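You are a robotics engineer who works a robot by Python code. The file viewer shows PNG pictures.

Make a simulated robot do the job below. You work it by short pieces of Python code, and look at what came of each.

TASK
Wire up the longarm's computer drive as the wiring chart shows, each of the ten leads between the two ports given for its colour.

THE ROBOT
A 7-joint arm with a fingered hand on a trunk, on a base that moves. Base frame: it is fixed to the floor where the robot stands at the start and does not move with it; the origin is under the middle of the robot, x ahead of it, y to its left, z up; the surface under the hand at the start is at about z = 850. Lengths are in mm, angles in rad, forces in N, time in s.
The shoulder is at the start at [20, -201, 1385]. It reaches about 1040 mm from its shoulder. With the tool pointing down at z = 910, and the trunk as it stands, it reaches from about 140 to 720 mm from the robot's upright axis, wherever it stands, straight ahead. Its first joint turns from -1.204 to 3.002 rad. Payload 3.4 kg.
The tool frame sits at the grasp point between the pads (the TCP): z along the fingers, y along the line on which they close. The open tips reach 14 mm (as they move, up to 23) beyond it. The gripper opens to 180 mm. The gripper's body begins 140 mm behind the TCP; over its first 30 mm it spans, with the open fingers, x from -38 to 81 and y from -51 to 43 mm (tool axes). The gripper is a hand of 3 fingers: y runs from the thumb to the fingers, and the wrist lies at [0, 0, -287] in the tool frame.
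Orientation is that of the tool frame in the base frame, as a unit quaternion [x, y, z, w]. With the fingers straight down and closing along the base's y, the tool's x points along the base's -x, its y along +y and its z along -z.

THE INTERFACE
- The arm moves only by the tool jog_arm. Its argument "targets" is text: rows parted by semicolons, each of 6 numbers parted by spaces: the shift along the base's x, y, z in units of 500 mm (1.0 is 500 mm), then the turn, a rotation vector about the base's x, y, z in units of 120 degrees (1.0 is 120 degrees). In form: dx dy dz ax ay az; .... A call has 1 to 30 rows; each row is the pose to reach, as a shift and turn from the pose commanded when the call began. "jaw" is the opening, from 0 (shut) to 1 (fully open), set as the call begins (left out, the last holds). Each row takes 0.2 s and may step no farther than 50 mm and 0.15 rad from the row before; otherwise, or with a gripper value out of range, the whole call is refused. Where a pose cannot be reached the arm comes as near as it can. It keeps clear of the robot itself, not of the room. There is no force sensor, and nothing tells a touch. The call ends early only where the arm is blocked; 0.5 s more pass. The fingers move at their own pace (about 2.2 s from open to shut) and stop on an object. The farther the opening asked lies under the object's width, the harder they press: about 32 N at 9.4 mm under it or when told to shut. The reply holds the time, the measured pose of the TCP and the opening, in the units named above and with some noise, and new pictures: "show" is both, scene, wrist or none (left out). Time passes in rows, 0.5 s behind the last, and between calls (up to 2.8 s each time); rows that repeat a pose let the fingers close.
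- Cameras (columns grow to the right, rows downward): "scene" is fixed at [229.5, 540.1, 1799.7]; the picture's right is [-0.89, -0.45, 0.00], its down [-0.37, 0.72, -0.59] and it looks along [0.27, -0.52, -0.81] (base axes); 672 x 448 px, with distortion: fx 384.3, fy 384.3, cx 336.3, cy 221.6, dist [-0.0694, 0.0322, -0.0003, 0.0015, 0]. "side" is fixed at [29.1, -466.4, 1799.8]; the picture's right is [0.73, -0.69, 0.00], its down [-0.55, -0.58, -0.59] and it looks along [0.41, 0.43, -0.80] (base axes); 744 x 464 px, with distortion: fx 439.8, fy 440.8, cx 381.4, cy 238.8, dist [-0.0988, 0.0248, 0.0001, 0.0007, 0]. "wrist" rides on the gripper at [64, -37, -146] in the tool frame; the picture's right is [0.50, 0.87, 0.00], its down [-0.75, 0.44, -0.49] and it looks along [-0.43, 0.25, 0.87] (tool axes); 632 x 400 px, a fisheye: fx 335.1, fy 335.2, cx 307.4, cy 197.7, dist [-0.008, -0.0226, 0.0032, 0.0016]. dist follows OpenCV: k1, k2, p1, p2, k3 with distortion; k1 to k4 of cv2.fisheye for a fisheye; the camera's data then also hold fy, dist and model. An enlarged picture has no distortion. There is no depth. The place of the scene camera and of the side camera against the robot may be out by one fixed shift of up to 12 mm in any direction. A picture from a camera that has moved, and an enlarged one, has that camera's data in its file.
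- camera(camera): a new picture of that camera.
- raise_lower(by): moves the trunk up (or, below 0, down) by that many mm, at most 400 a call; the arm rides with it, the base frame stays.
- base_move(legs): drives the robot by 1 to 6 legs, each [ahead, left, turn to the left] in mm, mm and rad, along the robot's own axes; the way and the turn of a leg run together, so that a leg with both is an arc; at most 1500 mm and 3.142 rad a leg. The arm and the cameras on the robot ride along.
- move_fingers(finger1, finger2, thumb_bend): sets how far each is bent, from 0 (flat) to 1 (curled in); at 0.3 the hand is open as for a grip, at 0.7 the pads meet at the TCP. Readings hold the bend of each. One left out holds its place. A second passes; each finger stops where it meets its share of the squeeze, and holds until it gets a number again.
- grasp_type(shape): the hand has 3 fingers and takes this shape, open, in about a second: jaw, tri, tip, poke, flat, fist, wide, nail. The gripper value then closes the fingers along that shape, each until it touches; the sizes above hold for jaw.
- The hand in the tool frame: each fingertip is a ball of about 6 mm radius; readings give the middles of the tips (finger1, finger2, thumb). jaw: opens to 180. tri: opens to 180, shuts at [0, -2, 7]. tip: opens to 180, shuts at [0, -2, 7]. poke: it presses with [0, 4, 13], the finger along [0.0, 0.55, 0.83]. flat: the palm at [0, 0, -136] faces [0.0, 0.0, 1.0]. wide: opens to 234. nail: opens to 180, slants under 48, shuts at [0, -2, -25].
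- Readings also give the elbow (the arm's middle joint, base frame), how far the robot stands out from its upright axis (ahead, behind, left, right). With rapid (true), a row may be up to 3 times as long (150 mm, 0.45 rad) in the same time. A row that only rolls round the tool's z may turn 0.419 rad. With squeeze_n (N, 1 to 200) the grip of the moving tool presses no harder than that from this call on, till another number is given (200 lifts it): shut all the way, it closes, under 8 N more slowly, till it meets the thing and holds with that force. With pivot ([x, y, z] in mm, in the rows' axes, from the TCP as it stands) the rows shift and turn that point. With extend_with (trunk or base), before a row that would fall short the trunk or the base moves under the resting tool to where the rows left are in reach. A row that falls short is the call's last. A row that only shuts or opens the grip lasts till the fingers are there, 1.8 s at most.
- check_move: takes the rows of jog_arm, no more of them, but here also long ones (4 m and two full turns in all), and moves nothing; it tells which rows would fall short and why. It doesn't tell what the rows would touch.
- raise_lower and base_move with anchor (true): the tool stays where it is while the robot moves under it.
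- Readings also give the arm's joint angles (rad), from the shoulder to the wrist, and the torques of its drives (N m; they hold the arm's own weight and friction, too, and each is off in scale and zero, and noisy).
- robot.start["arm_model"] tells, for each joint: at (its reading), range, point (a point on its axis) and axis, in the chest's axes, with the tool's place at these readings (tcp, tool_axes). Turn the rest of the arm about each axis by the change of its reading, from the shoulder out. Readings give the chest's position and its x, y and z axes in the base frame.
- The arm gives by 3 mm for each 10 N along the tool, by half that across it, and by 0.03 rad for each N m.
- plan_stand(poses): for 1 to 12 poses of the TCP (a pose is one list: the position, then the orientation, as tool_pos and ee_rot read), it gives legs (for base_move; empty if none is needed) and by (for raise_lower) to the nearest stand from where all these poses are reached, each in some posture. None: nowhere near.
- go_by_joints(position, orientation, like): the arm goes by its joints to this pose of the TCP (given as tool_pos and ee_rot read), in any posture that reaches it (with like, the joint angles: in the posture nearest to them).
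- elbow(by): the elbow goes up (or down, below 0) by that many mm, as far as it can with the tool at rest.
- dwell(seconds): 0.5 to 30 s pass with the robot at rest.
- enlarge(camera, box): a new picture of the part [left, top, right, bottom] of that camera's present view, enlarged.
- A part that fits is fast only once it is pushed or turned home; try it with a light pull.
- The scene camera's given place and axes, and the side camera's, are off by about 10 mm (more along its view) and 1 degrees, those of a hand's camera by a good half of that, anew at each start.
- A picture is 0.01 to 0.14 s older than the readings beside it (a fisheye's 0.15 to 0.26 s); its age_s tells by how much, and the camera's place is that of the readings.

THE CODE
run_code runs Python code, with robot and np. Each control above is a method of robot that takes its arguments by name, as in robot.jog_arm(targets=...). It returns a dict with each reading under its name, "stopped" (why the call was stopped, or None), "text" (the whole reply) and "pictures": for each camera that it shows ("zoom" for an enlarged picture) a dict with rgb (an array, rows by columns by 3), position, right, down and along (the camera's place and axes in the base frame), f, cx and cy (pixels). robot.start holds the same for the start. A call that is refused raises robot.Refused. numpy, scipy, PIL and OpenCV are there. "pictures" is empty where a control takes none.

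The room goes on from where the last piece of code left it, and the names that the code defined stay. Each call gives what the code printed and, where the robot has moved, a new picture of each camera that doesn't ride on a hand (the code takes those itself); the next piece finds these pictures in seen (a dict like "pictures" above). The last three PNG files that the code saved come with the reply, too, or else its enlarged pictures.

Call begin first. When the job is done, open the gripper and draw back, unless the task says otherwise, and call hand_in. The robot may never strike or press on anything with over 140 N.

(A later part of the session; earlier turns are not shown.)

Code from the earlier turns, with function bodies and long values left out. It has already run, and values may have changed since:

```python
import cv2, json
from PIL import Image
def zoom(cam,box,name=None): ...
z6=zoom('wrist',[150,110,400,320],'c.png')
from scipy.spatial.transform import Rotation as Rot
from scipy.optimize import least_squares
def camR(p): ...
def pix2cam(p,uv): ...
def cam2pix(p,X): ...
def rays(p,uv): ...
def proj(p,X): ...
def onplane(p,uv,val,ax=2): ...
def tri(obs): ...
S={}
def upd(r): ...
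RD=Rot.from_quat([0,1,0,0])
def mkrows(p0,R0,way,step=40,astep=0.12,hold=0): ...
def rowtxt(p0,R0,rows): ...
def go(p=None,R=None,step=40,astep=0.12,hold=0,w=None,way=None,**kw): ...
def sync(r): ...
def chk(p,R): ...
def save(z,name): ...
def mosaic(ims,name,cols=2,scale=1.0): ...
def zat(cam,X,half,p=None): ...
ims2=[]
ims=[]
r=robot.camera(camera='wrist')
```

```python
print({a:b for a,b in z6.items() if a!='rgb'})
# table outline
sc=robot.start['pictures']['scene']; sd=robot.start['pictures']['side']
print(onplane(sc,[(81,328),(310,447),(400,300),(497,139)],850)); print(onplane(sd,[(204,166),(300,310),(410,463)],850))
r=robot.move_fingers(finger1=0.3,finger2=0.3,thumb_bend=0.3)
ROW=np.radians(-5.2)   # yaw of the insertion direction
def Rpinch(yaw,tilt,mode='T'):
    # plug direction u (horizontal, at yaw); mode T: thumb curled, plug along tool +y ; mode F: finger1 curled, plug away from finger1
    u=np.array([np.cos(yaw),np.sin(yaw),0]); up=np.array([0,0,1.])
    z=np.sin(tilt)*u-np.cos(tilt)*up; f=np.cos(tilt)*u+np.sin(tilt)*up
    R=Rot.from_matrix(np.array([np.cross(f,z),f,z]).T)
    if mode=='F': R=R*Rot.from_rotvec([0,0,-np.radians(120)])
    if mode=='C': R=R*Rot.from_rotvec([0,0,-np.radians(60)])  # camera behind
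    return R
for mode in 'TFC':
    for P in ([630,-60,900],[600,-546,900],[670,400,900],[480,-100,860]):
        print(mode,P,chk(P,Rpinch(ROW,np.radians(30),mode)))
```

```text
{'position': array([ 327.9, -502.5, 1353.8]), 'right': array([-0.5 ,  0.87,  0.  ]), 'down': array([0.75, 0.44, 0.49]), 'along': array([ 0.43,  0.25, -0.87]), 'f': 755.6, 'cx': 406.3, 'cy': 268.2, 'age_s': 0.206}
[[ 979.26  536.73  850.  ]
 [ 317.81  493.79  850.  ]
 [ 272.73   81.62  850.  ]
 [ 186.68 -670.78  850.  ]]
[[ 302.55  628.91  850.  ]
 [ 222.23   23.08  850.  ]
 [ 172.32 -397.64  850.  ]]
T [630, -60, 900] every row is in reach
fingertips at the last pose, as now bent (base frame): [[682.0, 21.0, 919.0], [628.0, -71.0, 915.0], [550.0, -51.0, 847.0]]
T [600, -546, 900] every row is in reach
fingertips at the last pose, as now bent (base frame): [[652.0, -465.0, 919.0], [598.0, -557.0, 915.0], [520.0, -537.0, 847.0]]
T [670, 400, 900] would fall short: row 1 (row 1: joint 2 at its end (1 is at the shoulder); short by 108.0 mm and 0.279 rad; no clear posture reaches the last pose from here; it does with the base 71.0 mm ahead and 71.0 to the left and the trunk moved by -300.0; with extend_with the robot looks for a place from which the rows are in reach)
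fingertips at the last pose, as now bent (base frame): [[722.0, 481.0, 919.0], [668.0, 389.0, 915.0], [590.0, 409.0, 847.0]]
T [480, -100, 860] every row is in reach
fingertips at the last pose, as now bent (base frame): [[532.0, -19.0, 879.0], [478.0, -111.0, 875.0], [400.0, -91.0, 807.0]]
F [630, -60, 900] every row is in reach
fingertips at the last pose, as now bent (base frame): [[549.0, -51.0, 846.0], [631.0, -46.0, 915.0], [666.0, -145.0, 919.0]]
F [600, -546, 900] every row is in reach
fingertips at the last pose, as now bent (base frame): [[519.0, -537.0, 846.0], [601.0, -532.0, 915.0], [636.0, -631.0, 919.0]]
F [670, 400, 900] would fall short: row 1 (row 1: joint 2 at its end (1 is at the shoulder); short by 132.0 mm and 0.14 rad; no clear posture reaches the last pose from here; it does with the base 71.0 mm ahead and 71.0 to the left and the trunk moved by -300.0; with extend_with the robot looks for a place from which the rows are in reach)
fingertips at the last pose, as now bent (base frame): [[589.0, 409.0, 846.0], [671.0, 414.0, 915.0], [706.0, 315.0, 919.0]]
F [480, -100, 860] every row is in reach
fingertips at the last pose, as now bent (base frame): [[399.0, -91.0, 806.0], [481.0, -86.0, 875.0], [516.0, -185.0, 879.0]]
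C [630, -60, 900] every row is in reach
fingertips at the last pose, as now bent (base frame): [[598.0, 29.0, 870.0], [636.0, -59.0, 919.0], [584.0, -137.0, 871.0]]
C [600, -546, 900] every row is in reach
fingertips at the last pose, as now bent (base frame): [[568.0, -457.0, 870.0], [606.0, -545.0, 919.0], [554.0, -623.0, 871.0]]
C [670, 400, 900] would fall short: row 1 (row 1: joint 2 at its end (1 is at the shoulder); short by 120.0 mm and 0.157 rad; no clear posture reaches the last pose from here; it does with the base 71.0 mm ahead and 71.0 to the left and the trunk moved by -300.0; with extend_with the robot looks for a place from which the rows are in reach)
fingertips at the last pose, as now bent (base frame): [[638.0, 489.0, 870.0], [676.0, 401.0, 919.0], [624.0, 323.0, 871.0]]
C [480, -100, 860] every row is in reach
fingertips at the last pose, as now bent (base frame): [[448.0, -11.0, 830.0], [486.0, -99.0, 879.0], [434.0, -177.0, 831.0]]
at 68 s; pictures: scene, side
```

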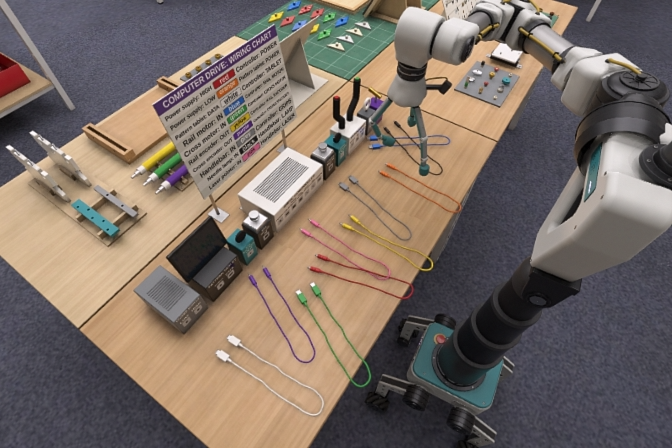

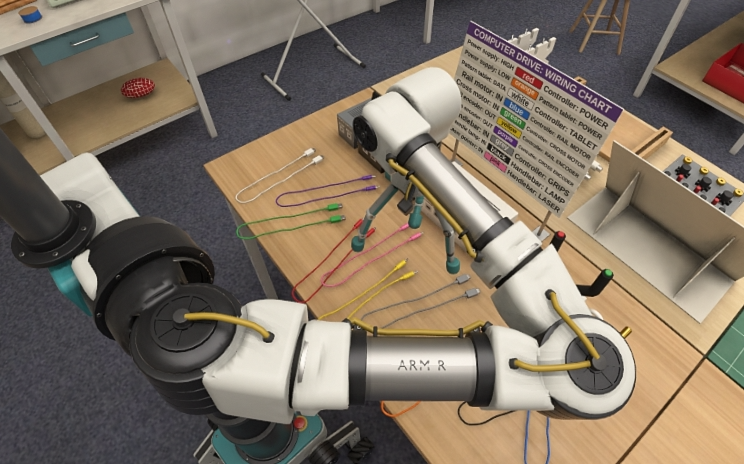

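```python
w0=robot.start['pictures']['wrist']
CT0=np.array([64.,-37,-146]); 
def toolpose(r): return np.array(r['tool_pos'],float),Rot.from_quat(r['ee_rot'])
# nominal camera axes in the tool
al=np.array([-0.4255,0.2465,0.8707]); a=np.radians(29.5); h=np.array([-np.sqrt(3)/2,0.5,0])
al=np.sin(a)*h+np.cos(a)*np.array([0,0,1.]); ri=np.array([0.5,np.sqrt(3)/2,0]); CR0=np.array([ri,np.cross(al,ri),al]).T
print(RD.as_matrix().T@camR(w0)); print(CR0); print(RD.inv().apply(w0['position']-np.array(robot.start['tool_pos'])))
VIEWS=[]
def wview(targets,half=70,rep=1):
    r=robot.dwell(seconds=0.6); p=robot.camera(camera='wrist')['pictures']['wrist']
    v={'r':r,'full':p,'z':[zat('wrist',t,half,p) for t in targets]}
    return v
TG=[np.array([650,0,895.]),np.array([640,-125,895.])]
poses=[([480,-60,1010],0,30,'C'),([500,40,1010],-30,25,'C'),([480,-160,1010],25,25,'C'),([490,-60,1000],0,30,'T'),([490,-60,1000],0,30,'F'),
       ([450,-60,990],0,45,'C'),([520,-60,1060],0,0,'C'),([500,-20,1040],-20,10,'T'),([500,-100,1040],20,10,'F'),([460,-110,1000],25,40,'T'),([460,0,1000],-25,40,'F'),([400,-60,1080],0,20,'C')]
for P,yw,tl,m in poses:
    R=Rpinch(ROW+np.radians(yw),np.radians(tl),m)
    t=chk(P,R)
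    if not t.startswith('every'): print(P,t); continue
    r=go(P,R,hold=2)
    VIEWS.append(wview(TG)); print(r['tool_pos'],r['elbow'],r['joint angles'])
mosaic([v['full'] for v in VIEWS],'a.png',cols=3,scale=0.75)
mosaic(VIEWS[0]['z']+VIEWS[3]['z'],'b.png')
```

```text
[[ 0.5  -0.75 -0.43]
 [ 0.87  0.44  0.25]
 [-0.   -0.49  0.87]]
[[ 0.5  -0.75 -0.43]
 [ 0.87  0.44  0.25]
 [ 0.   -0.49  0.87]]
[  63.5  -36.  -145.2]
off [-1.2  3.5  0.2] [ 0.  0. -0.]
[478.8, -56.5, 1010.2] [312.0, -404.4, 1224.5] [1.096, 0.637, -1.621, 2.389, 0.553, -1.752, 0.733]
[500.0, 42.2, 1011.7] [383.7, -252.7, 1253.7] [1.258, 0.218, -1.627, 2.002, 0.935, -1.906, 1.307]
[479.8, -157.4, 1010.4] [226.9, -523.7, 1344.8] [1.466, 1.079, -1.929, 2.457, 0.757, -1.161, 0.178]
off [-0.4  2.3  2.4] [0. 0. 0.]
[489.6, -57.7, 1002.4] [316.4, -409.2, 1240.0] [1.141, 0.644, -1.681, 2.354, 0.557, -1.684, 1.792]
[489.1, -57.8, 1000.9] [361.7, -388.7, 1375.1] [1.649, 0.569, -2.152, 2.389, 0.714, -1.405, 0.016]
[449.3, -59.6, 990.8] [334.8, -385.3, 1237.8] [1.237, 0.567, -2.094, 2.461, 0.168, -1.824, 1.056]
[519.6, -57.5, 1061.2] [356.1, -389.3, 1346.1] [1.51, 0.588, -1.541, 1.99, 1.515, -1.585, 0.443]
off [0.  3.7 1.8] [ 0.01  0.   -0.  ]
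[500.0, -16.3, 1041.8] [372.0, -356.0, 1316.7] [1.443, 0.489, -1.578, 2.114, 1.281, -1.653, 2.058]
[498.7, -98.0, 1041.0] [317.9, -446.9, 1376.4] [1.593, 0.771, -1.782, 2.243, 1.288, -1.356, -0.841]
[459.9, -108.5, 1001.6] [217.7, -519.0, 1287.9] [1.215, 1.044, -1.991, 2.515, 0.131, -1.183, 1.491]
off [-2.   2.3  0.5] [0. 0. 0.]
[458.0, 2.3, 1000.5] [406.4, -206.0, 1401.5] [1.677, 0.077, -2.204, 2.238, 0.988, -1.677, 0.714]
[400, -60, 1080] would fall short: row 1 (row 1: joint 4, 6 at its end (1 is at the shoulder); short by 26.0 mm and 0.157 rad; another posture of the arm reaches the last pose; with extend_with the robot looks for a place from which the rows are in reach)
fingertips at the last pose, as now bent (base frame): [[364.0, 29.0, 1057.0], [492.0, -67.0, 1107.0], [349.0, -137.0, 1058.0]]
at 109 s; pictures: scene, side, a.png, b.png
```

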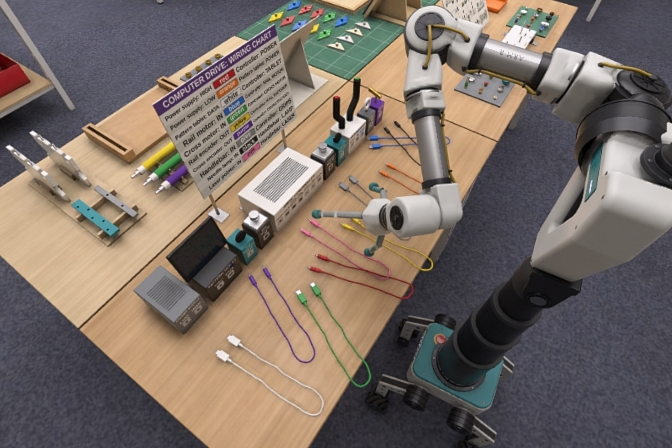

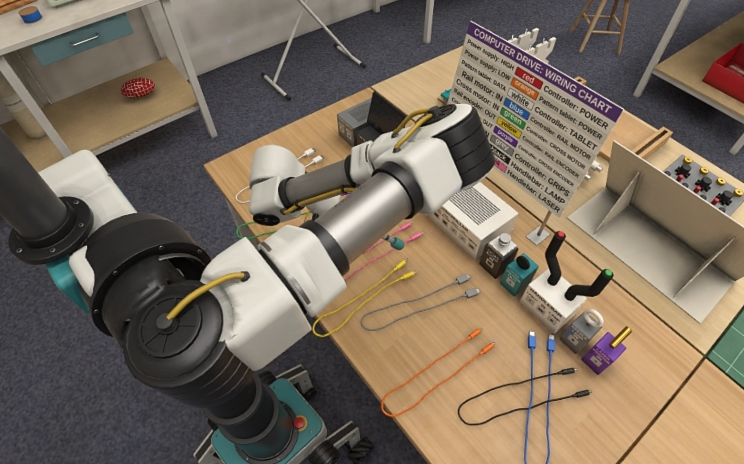

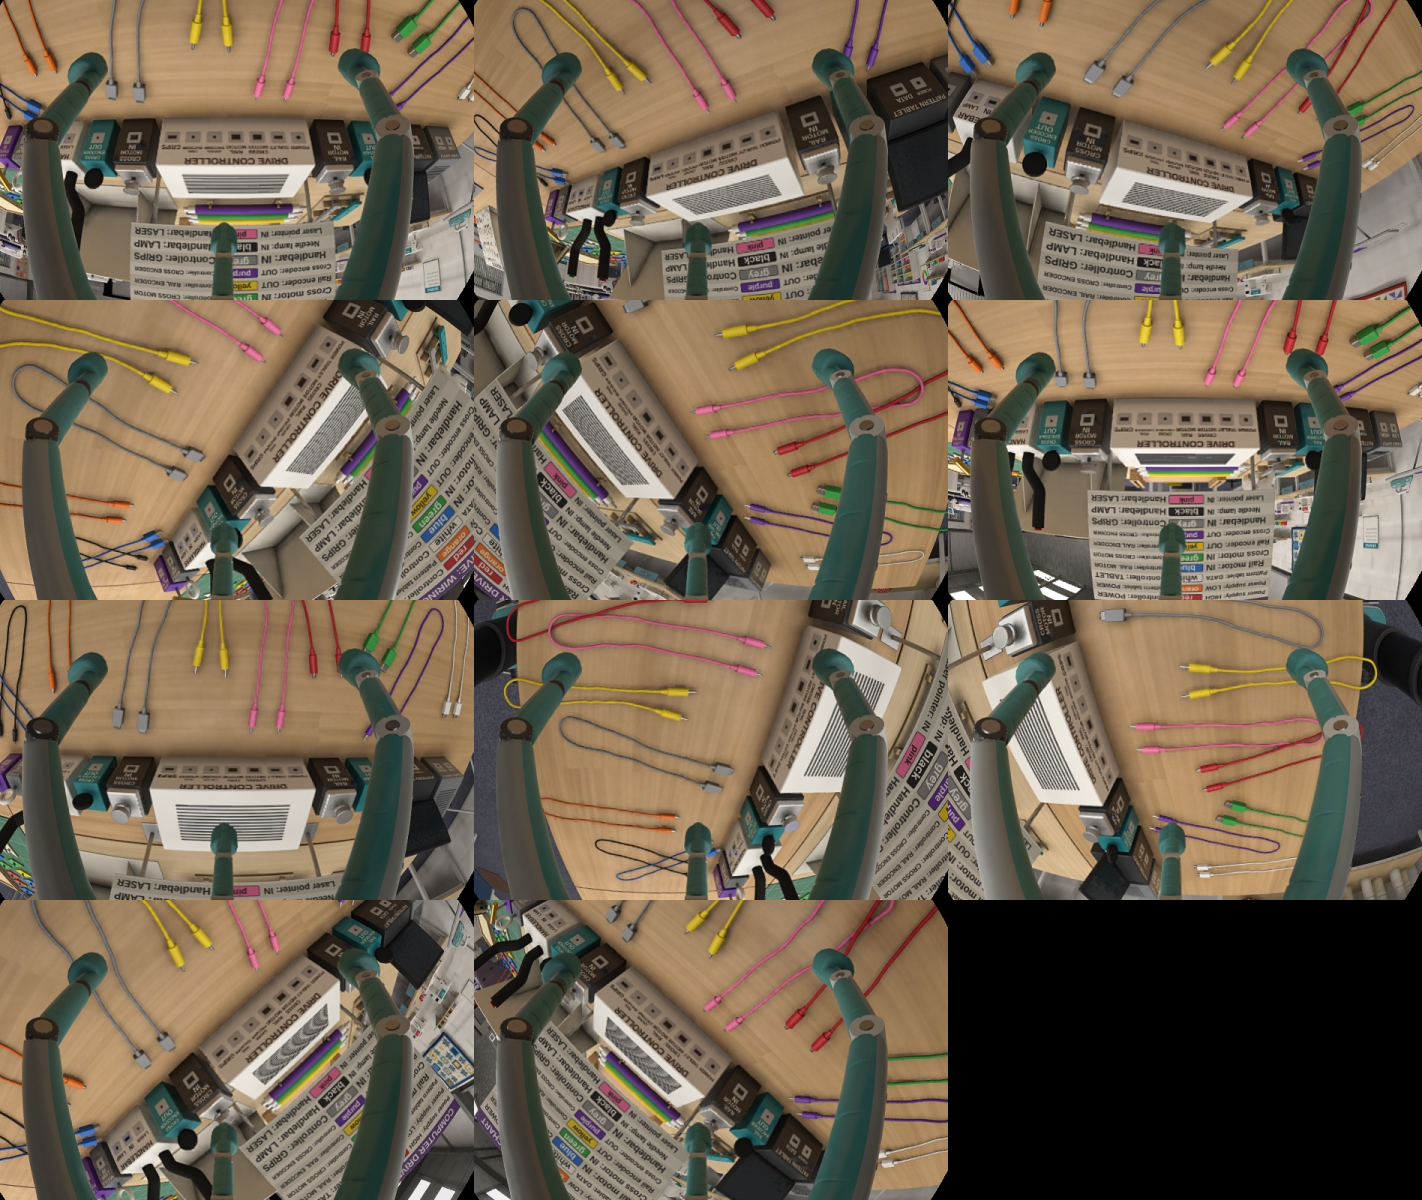

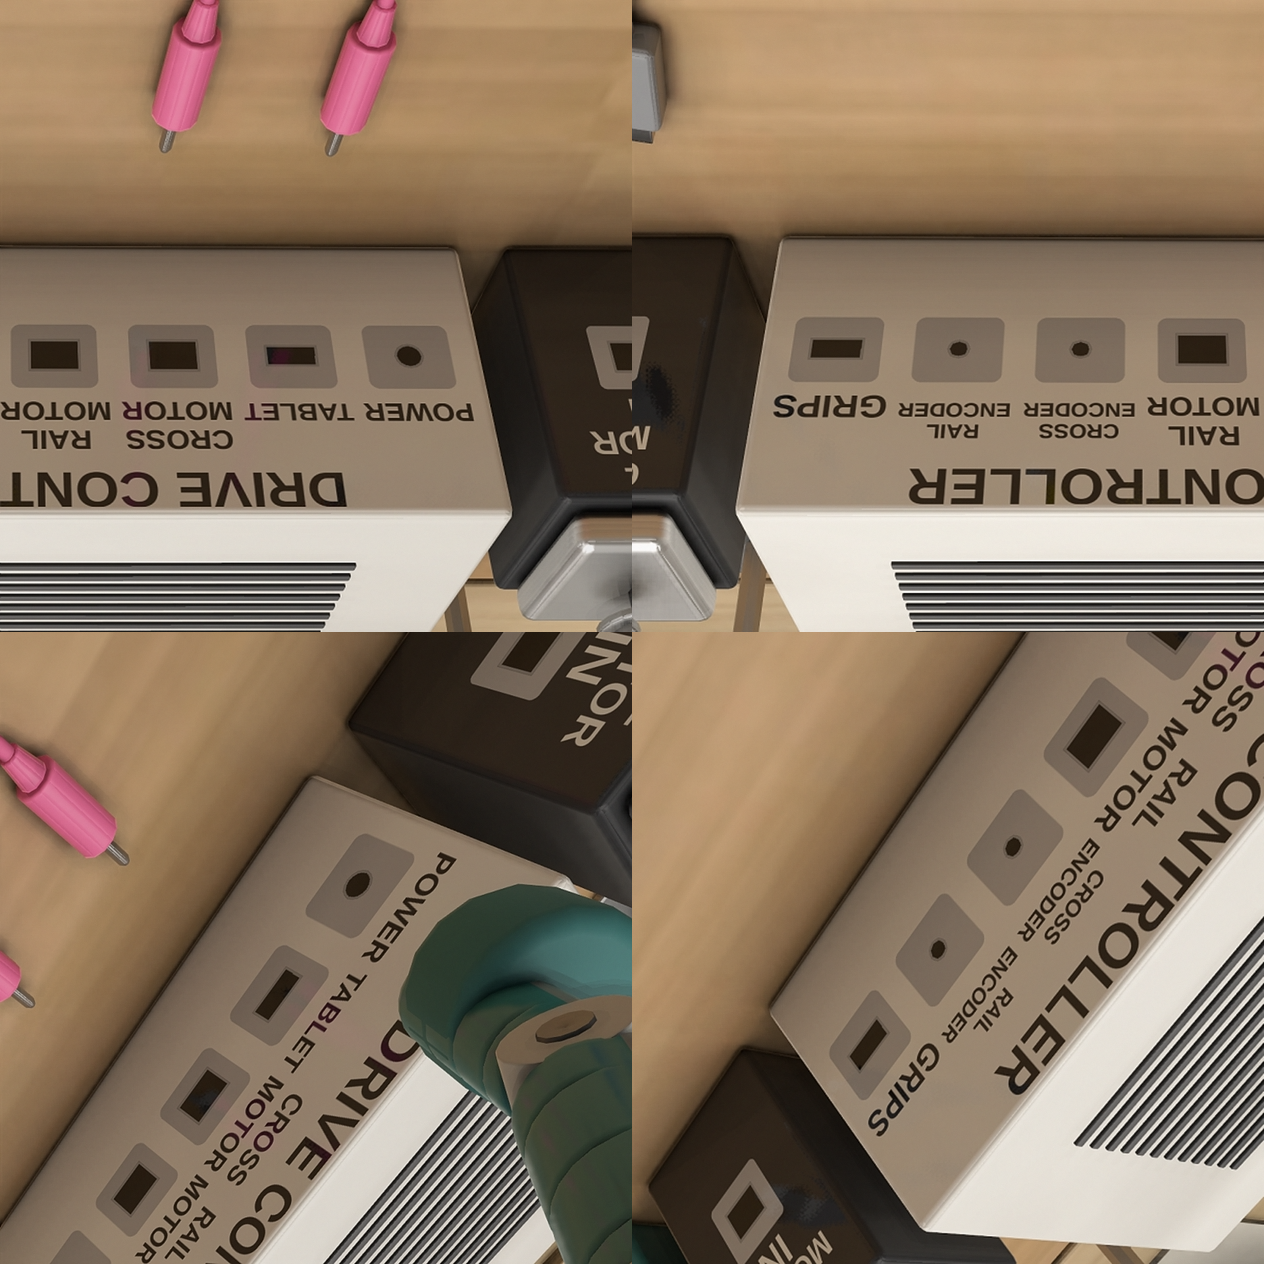

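```python
from scipy import ndimage as ndi
HE={'t':np.zeros(3),'r':np.zeros(3)}   # correction in camera axes
def fix(p,he=None):
    he=he or HE
    q=dict(p); R=camR(p); q['position']=np.array(p['position'])+R@he['t']; R2=R@Rot.from_rotvec(he['r']).as_matrix()
    q['right'],q['down'],q['along']=R2.T; return q
def rectify(p,C,ex,ey,hw,hh,res=0.1):
    xs=np.arange(-hw,hw+1e-6,res); ys=np.arange(-hh,hh+1e-6,res)
    X=C+xs[None,:,None]*ex+ys[:,None,None]*ey
    uv=proj(p,X.reshape(-1,3)).reshape(len(ys),len(xs),2).astype(np.float32)
    return cv2.remap(p['rgb'],uv[...,0],uv[...,1],cv2.INTER_CUBIC),xs,ys
def faceaxes(yaw): 
    u=np.array([np.cos(yaw),np.sin(yaw),0]); return u,np.array([np.sin(yaw),-np.cos(yaw),0]),np.array([0,0,-1.])
u,ex,ey=faceaxes(ROW)
ims=[]
for v in VIEWS:
    a=rectify(v['z'][0],np.array([645,-60,895.]),ex,ey,150,30,0.4)[0]; b=rectify(v['z'][1],np.array([645,-60,895.]),ex,ey,150,30,0.4)[0]
    ims.append(np.where((a.sum(2)>0)[...,None],a,b))
mosaic(ims,'a.png')
```

```text
at 109 s; pictures: a.png
```

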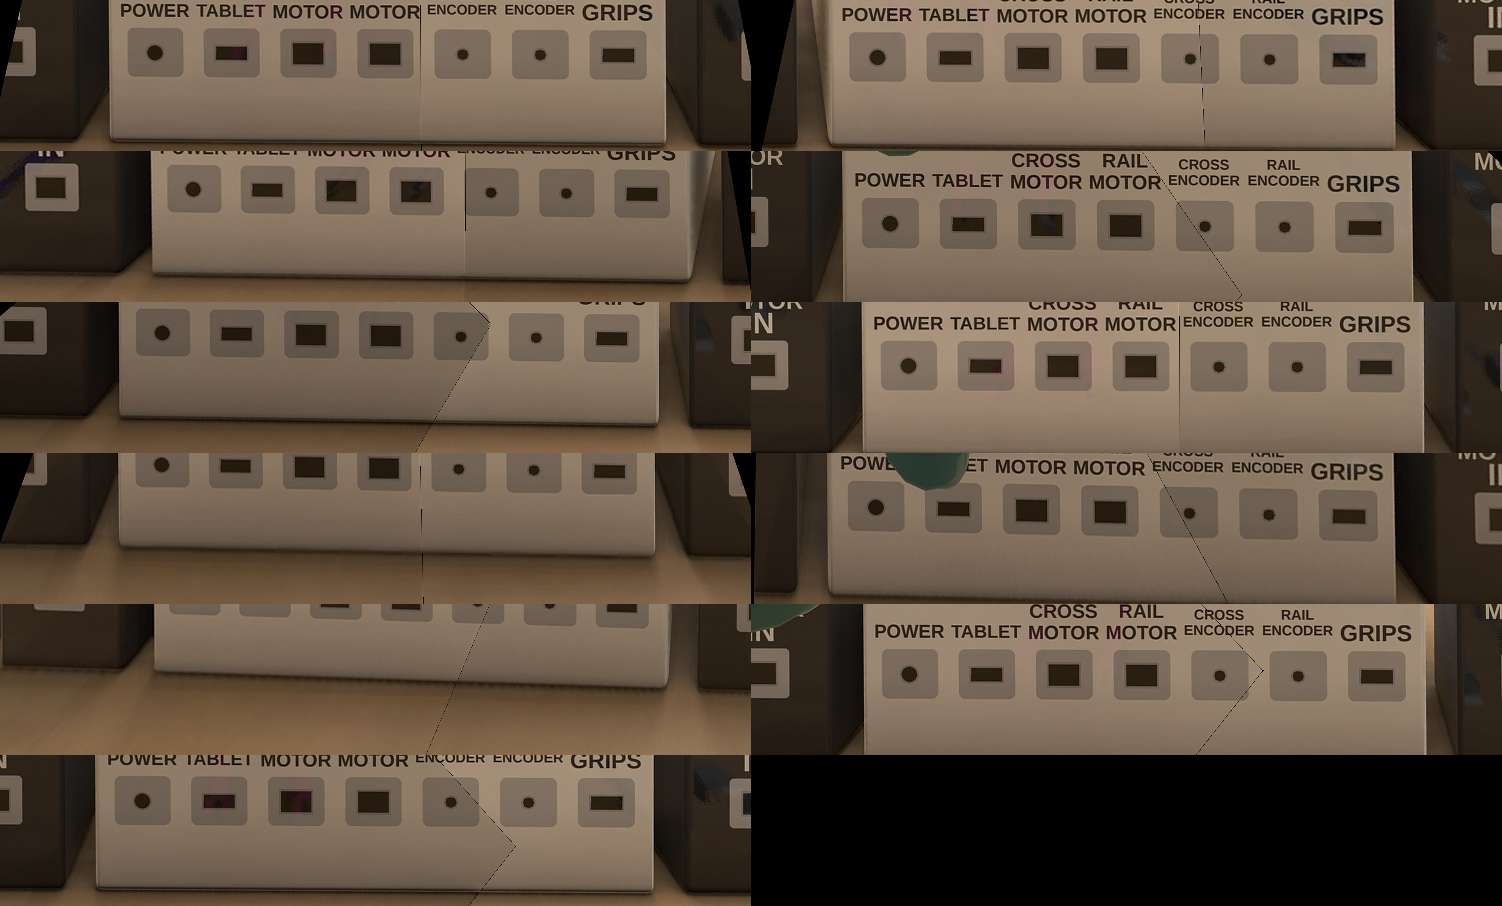

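```python
def blob(p,C,ex,ey,hw=9,hh=7,res=0.1,dbg=None):
    # centre of the dark hole near C on the plane (ex,ey)
    im,xs,ys=rectify(p,C,ex,ey,hw,hh,res)
    if (im.sum(2)==0).mean()>0.002: return None
    g=ndi.gaussian_filter(im[...,1].astype(float),1)
    lo=np.percentile(g,2); hi=np.percentile(g,75)
    m=g<(lo+hi)/2; lab,n=ndi.label(m)
    if n==0: return None
    best=None
    for k in range(1,n+1):
        yy,xx=np.nonzero(lab==k); A=len(yy)*res*res
        if A<6 or yy.min()==0 or xx.min()==0 or yy.max()==m.shape[0]-1 or xx.max()==m.shape[1]-1: continue
        mm=ndi.binary_fill_holes(lab==k); yy,xx=np.nonzero(mm)
        c=np.array([xs[xx].mean(),ys[yy].mean()]); d=np.linalg.norm(c)
        if best is None or d<best[0]: best=(d,c,(np.sqrt(12)*xs[xx].std(),np.sqrt(12)*ys[yy].std()),len(yy)*res*res)
    if best is None: return None
    X=C+best[1][0]*ex+best[1][1]*ey
    return proj(p,X)[0],X,best[2],best[3]
seeds=[((155,52),(618,55)),((877,57),(1349,60)),((193,189),(642,194)),((890,223),(1364,228)),((162,332),(611,338)),((908,365),(1376,367)),((161,464),(609,471)),((876,507),(1349,516)),((194,599),(622,607)),((909,674),(1377,676)),((142,800),(606,803))]
OBS=[]
for i,(v,sd_) in enumerate(zip(VIEWS,seeds)):
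    s=np.array(sd_,float)-[751*(i%2),151*(i//2)]
    for k in range(7):
        q=s[0]+(s[1]-s[0])*k/6
        C=np.array([645,-60,895.])+(q[0]*0.4-150)*ex+(q[1]*0.4-30)*ey
        for z in v['z']:
            b=blob(z,C,ex,ey)
            if b: OBS.append((i,k,z,b[0]))
print(len(OBS))
def res_(x,full=False):
    he={'t':x[:3],'r':x[3:6]}; P=x[6:27].reshape(7,3); out=[]
    for i,k,z,uv in OBS:
        q=fix(z,he); d=np.linalg.norm(P[k]-q['position'])
        out.append((proj(q,P[k])[0]-uv)/z['f']*d)
    return np.array(out) if full else np.array(out).ravel()
x0=np.r_[np.zeros(6),np.array([np.array([660,-60,888.])+(k-3)*32*ex for k in range(7)]).ravel()]
so=least_squares(res_,x0,loss='soft_l1',f_scale=0.3)
print(so.x[:3],np.degrees(so.x[3:6])); print(so.x[6:].reshape(7,3))
rr=res_(so.x,True)
for i in range(len(VIEWS)):
    m=np.array([o[0]==i for o in OBS]); print(i,m.sum(),rr[m].mean(0),rr[m].std(0))
for v in VIEWS[:3]:
    print(v['r']['tool_pos'],v['r']['ee_rot'],[ (z['position'],z['along']*100) for z in [v['full']]+v['z']])
```

```text
92
[ 3.79  3.9  -6.73] [0.63 0.61 0.29]
[[ 675.47   42.51  889.99]
 [ 671.81    9.12  890.03]
 [ 668.16  -24.2   890.25]
 [ 664.6   -57.4   890.11]
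 [ 661.08  -90.68  890.26]
 [ 657.61 -123.96  890.07]
 [ 654.13 -157.25  890.  ]]
0 8 [-0.5   0.06] [0.14 0.06]
1 8 [0.03 0.84] [0.12 0.2 ]
2 9 [ 0.16 -1.07] [0.03 0.07]
3 8 [1.07 0.27] [0.34 0.31]
4 8 [-0.44  0.05] [0.09 0.09]
5 8 [0.93 0.13] [0.17 0.09]
6 8 [-0.64 -0.76] [0.11 0.08]
7 8 [0.09 0.03] [0.14 0.07]
8 8 [ 0.03 -0.09] [0.07 0.09]
9 10 [-0.83 -0.44] [0.32 0.16]
10 9 [0.4  2.06] [0.16 0.16]
[478.8, -56.5, 1010.3] [0.293, 0.921, 0.056, 0.251] [(array([ 342.8,  -44.4, 1101.6]), array([ 85.64,  -7.83, -51.03])), (array([ 342.8,  -44.4, 1101.6]), array([ 85.64,  -7.83, -51.03])), (array([ 342.8,  -44.4, 1101.6]), array([ 85.64,  -7.83, -51.03]))]
[500.0, 42.7, 1011.6] [0.528, 0.822, -0.011, 0.215] [(array([ 395. ,  117.6, 1112.4]), array([ 66.24, -46.82, -58.48])), (array([ 395. ,  117.6, 1112.4]), array([ 66.24, -46.82, -58.48])), (array([ 395. ,  117.6, 1112.4]), array([ 66.24, -46.82, -58.48]))]
[479.3, -157.9, 1010.5] [0.087, 0.973, 0.09, 0.195] [(array([ 358.6, -201. , 1112.3]), array([ 76.64,  27.38, -58.11])), (array([ 358.6, -201. , 1112.3]), array([ 76.64,  27.38, -58.11])), (array([ 358.6, -201. , 1112.3]), array([ 76.64,  27.38, -58.11]))]
at 109 s; pictures: none, as the robot has not moved
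```

```python
HE={'t':so.x[:3].copy(),'r':so.x[3:6].copy()}; PC=so.x[6:].reshape(7,3).copy()
L=[]
for i in range(10):
    r=robot.dwell(seconds=0.5 if i<7 else 5); p=robot.camera(camera='wrist')['pictures']['wrist']
    z=zat('wrist',PC[4],55,fix(p))
    b=blob(fix(z),PC[4],ex,ey)
    print(r['time'],r['tool_pos'],r['ee_rot'],p['position'],np.round(p['along']*1000,1),np.round(p['right']*1000,1),b[1] if b else None, (b[0]-[z['cx'],z['cy']])/z['f']*1000,r['chest position'])
```

```text
109.7 [458.3, 3.3, 1000.5] [0.001, 0.94, -0.17, 0.295] [ 319.9    8.4 1089.3] [ 860.2   -7.  -509.9] [-322.3  767.4 -554.3] [660.92 -92.38 888.86] [-209.93 -150.81] [3.7, -2.6, 1380.7]
110.2 [458.3, 3.2, 1000.6] [0.001, 0.94, -0.17, 0.295] [ 319.9    8.3 1089.3] [ 860.2   -7.  -509.9] [-322.2  767.4 -554.3] [660.91 -92.48 888.86] [-209.88 -150.8 ] [3.7, -2.5, 1380.7]
110.7 [458.3, 3.2, 1000.6] [0.001, 0.94, -0.17, 0.295] [ 319.9    8.3 1089.3] [ 860.2   -7.1 -509.9] [-322.2  767.4 -554.3] [660.92 -92.41 888.81] [-209.63 -150.72] [3.7, -2.5, 1380.7]
111.2 [458.4, 3.1, 1000.6] [0.001, 0.94, -0.17, 0.295] [ 319.9    8.2 1089.3] [ 860.2   -7.1 -509.9] [-322.1  767.4 -554.2] [660.91 -92.5  888.82] [-209.61 -150.68] [3.8, -2.5, 1380.7]
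111.7 [458.4, 3.1, 1000.6] [0.001, 0.94, -0.17, 0.295] [ 319.9    8.2 1089.3] [ 860.2   -7.1 -509.9] [-322.1  767.5 -554.2] [660.91 -92.5  888.81] [-209.6  -150.65] [3.7, -2.5, 1380.7]
112.2 [458.3, 3.1, 1000.6] [0.001, 0.94, -0.17, 0.295] [ 319.9    8.2 1089.3] [ 860.2   -7.1 -509.9] [-322.2  767.4 -554.2] [660.91 -92.49 888.8 ] [-209.6  -150.65] [3.7, -2.5, 1380.7]
112.8 [458.3, 3.2, 1000.6] [0.001, 0.94, -0.17, 0.295] [ 319.9    8.3 1089.3] [ 860.2   -7.  -509.9] [-322.2  767.4 -554.3] [660.92 -92.41 888.84] [-209.72 -150.73] [3.7, -2.5, 1380.7]
117.8 [458.3, 3.2, 1000.6] [0.001, 0.94, -0.17, 0.295] [ 319.9    8.3 1089.3] [ 860.2   -7.1 -509.9] [-322.2  767.4 -554.3] [660.92 -92.39 888.82] [-209.61 -150.69] [3.7, -2.5, 1380.7]
122.8 [458.3, 3.2, 1000.6] [0.001, 0.94, -0.17, 0.295] [ 319.9    8.3 1089.3] [ 860.2   -7.1 -509.9] [-322.2  767.4 -554.2] [660.92 -92.39 888.8 ] [-209.61 -150.7 ] [3.8, -2.5, 1380.7]
127.8 [458.3, 3.2, 1000.6] [0.001, 0.94, -0.17, 0.295] [ 319.9    8.3 1089.3] [ 860.2   -7.1 -509.9] [-322.2  767.4 -554.2] [660.92 -92.41 888.8 ] [-209.64 -150.73] [3.8, -2.5, 1380.7]
at 128 s; pictures: scene, side, 196_zoom.png, 199_zoom.png, 202_zoom.png
```

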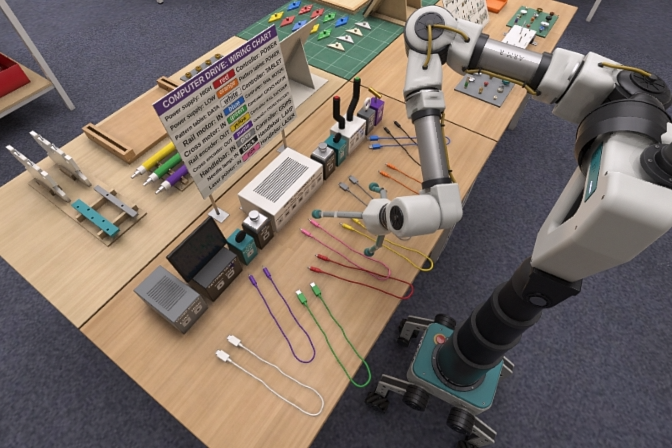

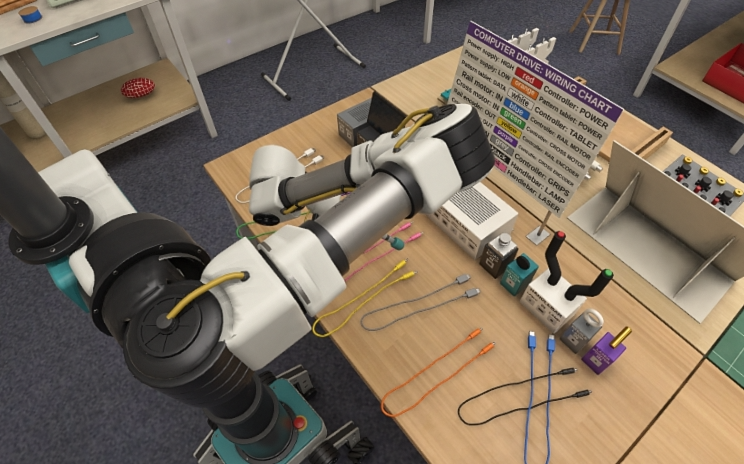

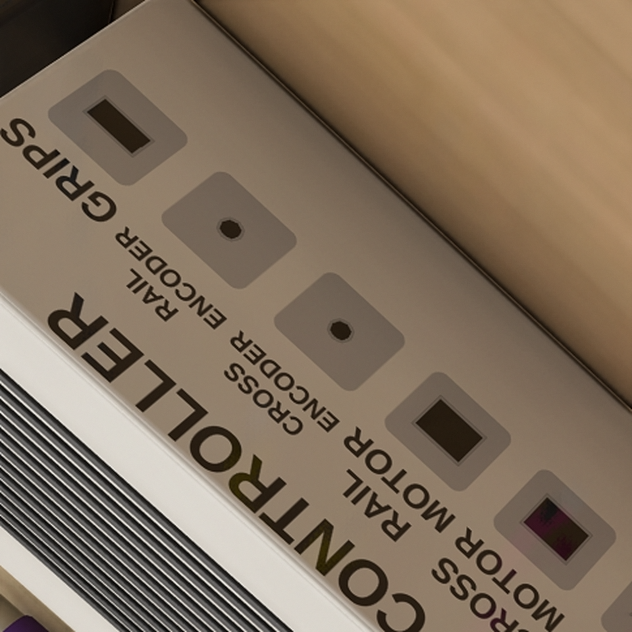

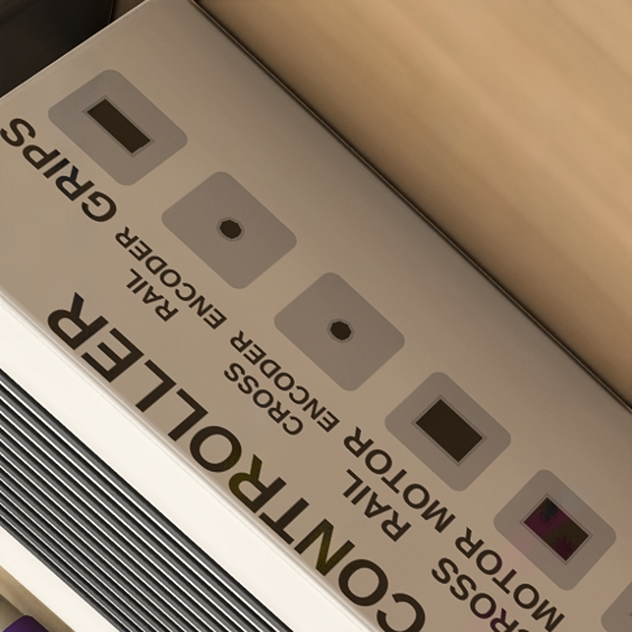

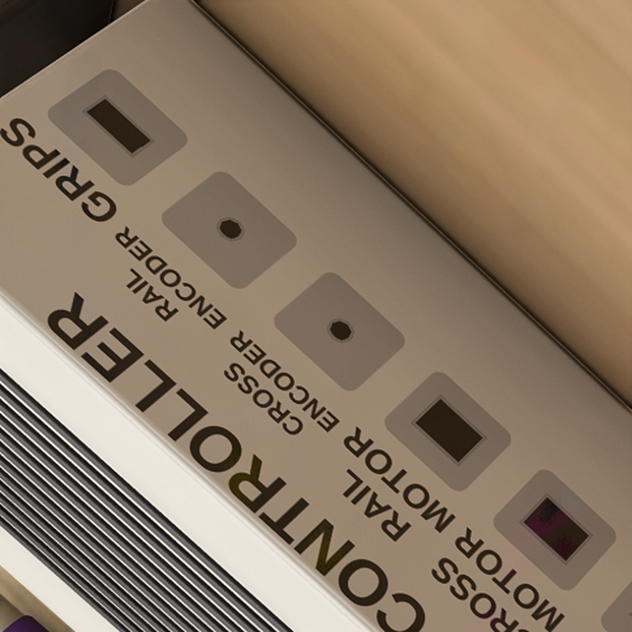

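```python
def toolcam(p,he=None):
    # the picture p with its pose given in the tool frame
    q=dict(p); q['position']=CT0.copy(); q['right'],q['down'],q['along']=CR0.T; return fix(q,he)
def toolpose(p):
    # precise tool pose from the (uncorrected) camera data of a wrist picture
    R=Rot.from_matrix(camR(p)@CR0.T); return np.array(p['position'])-R.apply(CT0),R
print([ (toolpose(v['full'])[1].inv().apply(np.array(v['full']['position'])-v['r']['tool_pos'])) for v in VIEWS[:5]])
r=go([480,-100,1040],Rpinch(ROW,np.radians(20),'T'),hold=2)
FV=[]
def circ(im,q,C,rad,col=(255,0,0)):
    d=C-q['position']; d=d/np.linalg.norm(d); a=np.cross(d,[0.3,0.2,1]); a/=np.linalg.norm(a); b=np.cross(d,a)
    t=np.linspace(0,2*np.pi,60); uv=proj(q,C+rad*(np.cos(t)[:,None]*a+np.sin(t)[:,None]*b))
    cv2.polylines(im,[np.round(uv*16).astype(np.int32)],True,col,1,cv2.LINE_AA,4)
ims=[]
for b in [0.3,0.5,0.64]:
    robot.move_fingers(finger1=b,finger2=b,thumb_bend=b); robot.dwell(seconds=1)
    T=np.mean([robot.dwell(seconds=0.5)['fingertips'] for i in range(3)],0); print(b,T)
    p=robot.camera(camera='wrist')['pictures']['wrist']
    for k in range(3):
        z=zat('wrist',T[k],53,toolcam(p)); FV.append((b,k,T[k],z))
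        im=z['rgb'].copy(); circ(im,toolcam(z),T[k],6); circ(im,toolcam(z,{'t':np.zeros(3),'r':np.zeros(3)}),T[k],6,(255,255,0)); ims.append(im[66:-66,66:-66])
mosaic(ims,'a.png',cols=3)
```

```text
[array([  63.12,  -36.81, -147.1 ]), array([  65.26,  -37.03, -145.49]), array([  63.39,  -36.6 , -146.39]), array([  64.13,  -39.7 , -146.53]), array([  63.14,  -35.12, -145.53])]
0.3 [[ 83.5  48.5   7.1]
 [-84.3  48.2   6.7]
 [ -0.1 -95.6   7. ]]
0.5 [[ 45.3  25.8   8.3]
 [-44.4  26.8   8.3]
 [  0.5 -52.2   7.1]]
0.64 [[ 17.7  10.6   7.8]
 [-17.6   9.1   8.4]
 [  0.3 -19.4   6.4]]
at 142 s; pictures: scene, side, a.png
```

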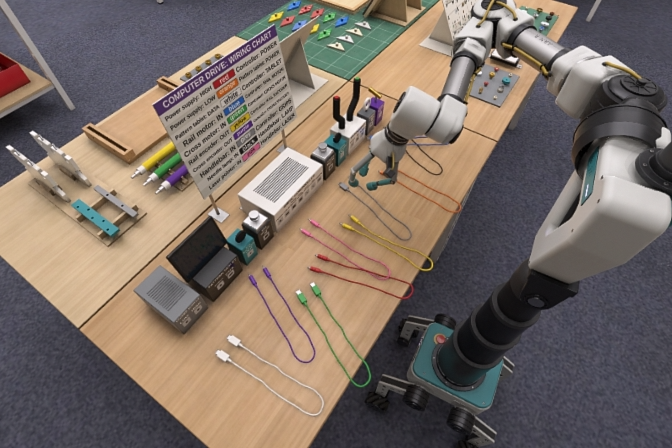

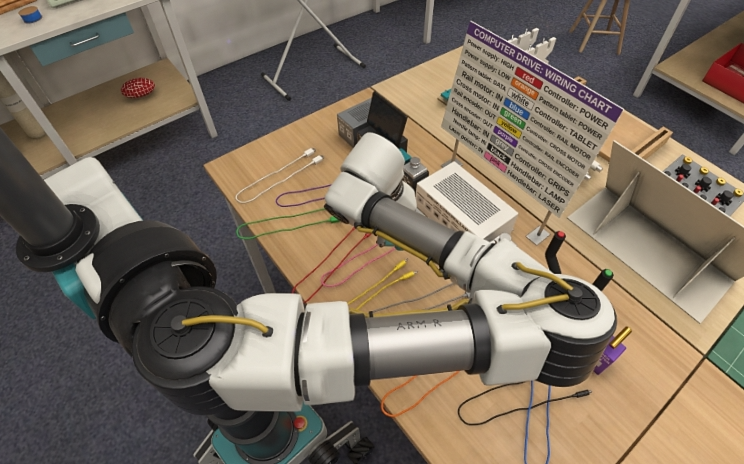

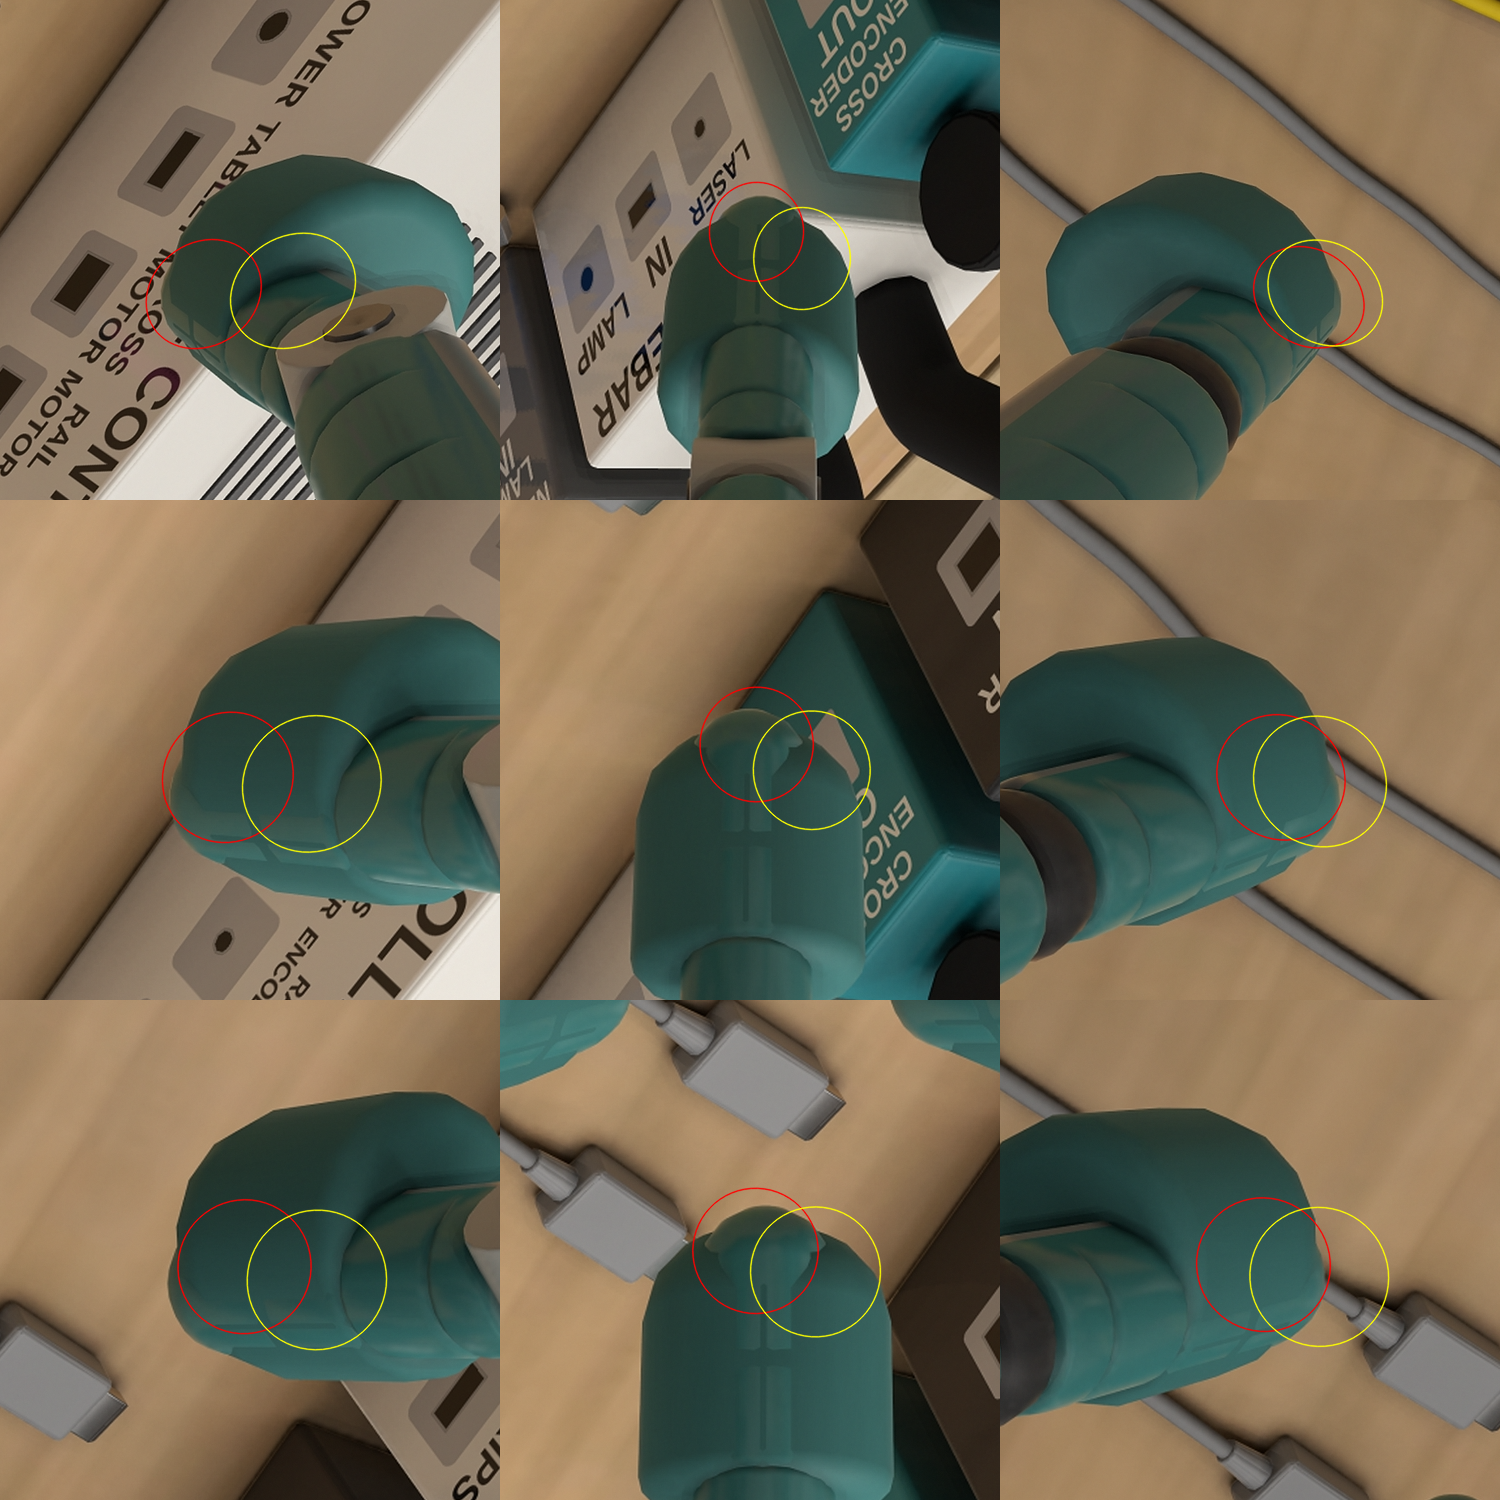

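```python
for v in VIEWS:
    p=v['full']; R=Rot.from_quat(v['r']['ee_rot']); 
    print(R.inv().apply(np.array(p['position'])-v['r']['tool_pos']), 1000*(toolpose(p)[1]*R.inv()).as_rotvec())
robot.move_fingers(finger1=0.3,finger2=0.3,thumb_bend=1.0)
P0=np.array([560,-90,950.]); R=Rpinch(ROW,np.radians(30),'T')
r=go(P0,R,hold=3)
def look(ks=(3,4,5)):
    r=upd(robot.dwell(seconds=0.6)); p=robot.camera(camera='wrist')['pictures']['wrist']
    z=zat('wrist',PC[4],75,fix(p)); 
    return r,p,z,[blob(fix(z),PC[k],ex,ey,12,9) for k in ks]
for d in [(0,0,0),(0,2,0),(0,4,0),(0,2,0),(0,0,0),(0,0,2),(0,0,0),(0,-0.5,0),(0,-1,0),(0,-1,-0.5),(0,-1,-1),(0,20,0),(0,0,0)]:
    go(P0+d,R,hold=1); r,p,z,B=look()
    tp,tR=toolpose(p)
    print(d,np.array(r['tool_pos'])-P0,tp-P0,1000*(tR*R.inv()).as_rotvec(),'port',B[1][1]-PC[4] if B[1] else None,(B[1][0]-[z['cx'],z['cy']])/z['f']*1000 if B[1] else None)
save(z,'a.png'); save(p,'b.png')
```

```text
[  63.18  -36.77 -147.08] [-0.43 -0.23 -0.22]
[  64.64  -37.37 -145.67] [3.19 0.8  2.99]
[  63.87  -36.67 -146.17] [ 0.43 -3.1  -0.9 ]
[  63.94  -39.29 -146.72] [ 3.96  0.78 -2.2 ]
[  62.89  -35.09 -145.65] [-1.88  0.94  0.54]
[  64.23  -36.36 -146.65] [-2.4   0.1   0.32]
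[  63.93  -35.61 -146.13] [-0.17  0.37  1.73]
[  63.47  -38.14 -145.25] [ 0.77  1.64 -2.39]
[  63.8   -37.13 -145.49] [2.78 1.55 1.31]
[  64.6   -37.1  -147.24] [ 1.43 -0.71  0.27]
[  64.63  -37.66 -146.56] [-0.17 -0.47 -2.64]
off [-1.7  3.   0.6] [0.   0.01 0.  ]
off [-1.4  2.9  0.7] [0.   0.01 0.  ]
(0, 0, 0) [-1.4  2.8  0.8] [-3.05  2.36  1.48] [ 2.45  5.1  -1.47] port [-0.15 -1.64  0.06] [ 172.71 -137.07]
off [-1.1  2.8  0.2] [ 0.    0.01 -0.  ]
(0, 2, 0) [-1.3  5.   0.2] [-2.34  3.58  1.82] [ 3.11  5.25 -1.07] port [-0.15 -1.6   1.45] [ 170.78 -131.52]
(0, 4, 0) [-0.7  6.3  0.7] [-1.86  7.32  0.05] [ 3.18  4.81 -0.67] port [-0.01 -0.1  -0.17] [ 165.8  -124.58]
off [-1.7  2.8  0.8] [0.   0.01 0.  ]
(0, 2, 0) [-1.2  5.   1.3] [-1.55  4.32  0.53] [1.55 5.21 0.1 ] port [-0.14 -1.49 -0.59] [ 166.05 -131.49]
off [-1.3  2.9  0.9] [0.   0.01 0.  ]
(0, 0, 0) [-1.3  2.9  0.7] [-2.49  2.6   1.66] [3.2  4.72 0.09] port [-0.1  -1.07  0.67] [ 172.4  -136.99]
off [-0.8  3.   0.3] [0.   0.01 0.  ]
(0, 0, 2) [-0.8  3.   2.5] [-1.5   2.4   2.85] [ 3.71  6.47 -1.49] port [-0.1  -1.08 -0.16] [ 167.13 -142.07]
(0, 0, 0) [-1.2  2.   1.2] [-1.94  3.44  1.14] [ 3.07  5.05 -1.4 ] port [ 0.04  0.48 -0.56] [ 171.7  -141.19]
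(0, -0.5, 0) [-1.   1.7  1.7] [-1.39  1.73  0.86] [ 1.82  4.75 -1.12] port [-0.09 -0.99  0.31] [ 172.72 -140.26]
(0, -1, 0) [-0.3  0.6  0.2] [-1.45  2.23  1.07] [ 2.81  5.93 -0.18] port [0.03 0.31 0.35] [ 174.44 -142.17]
(0, -1, -0.5) [-0.7  0.3 -0.2] [-1.32  1.54 -0.05] [ 2.59  4.29 -0.84] port [-0.03 -0.34 -0.47] [ 174.24 -142.45]
(0, -1, -1) [-0.6  0.5 -0.4] [-1.29  1.78 -0.25] [ 2.72  4.21 -0.64] port [-0.08 -0.89  0.64] [ 175.15 -137.39]
off [-2.4  2.5  1.4] [0.   0.01 0.  ]
(0, 20, 0) [-2.  22.5  1.3] [-1.75 21.17 -0.08] [ 3.62  5.85 -1.71] port [-0.24 -2.63 -1.86] [133.3  -79.79]
(0, 0, 0) [0.3 1.3 1.4] [-1.75  3.09  1.14] [2.44 5.52 1.82] port [ 0.01  0.11 -0.66] [ 170.52 -140.48]
at 161 s; pictures: scene, side, a.png, b.png
```

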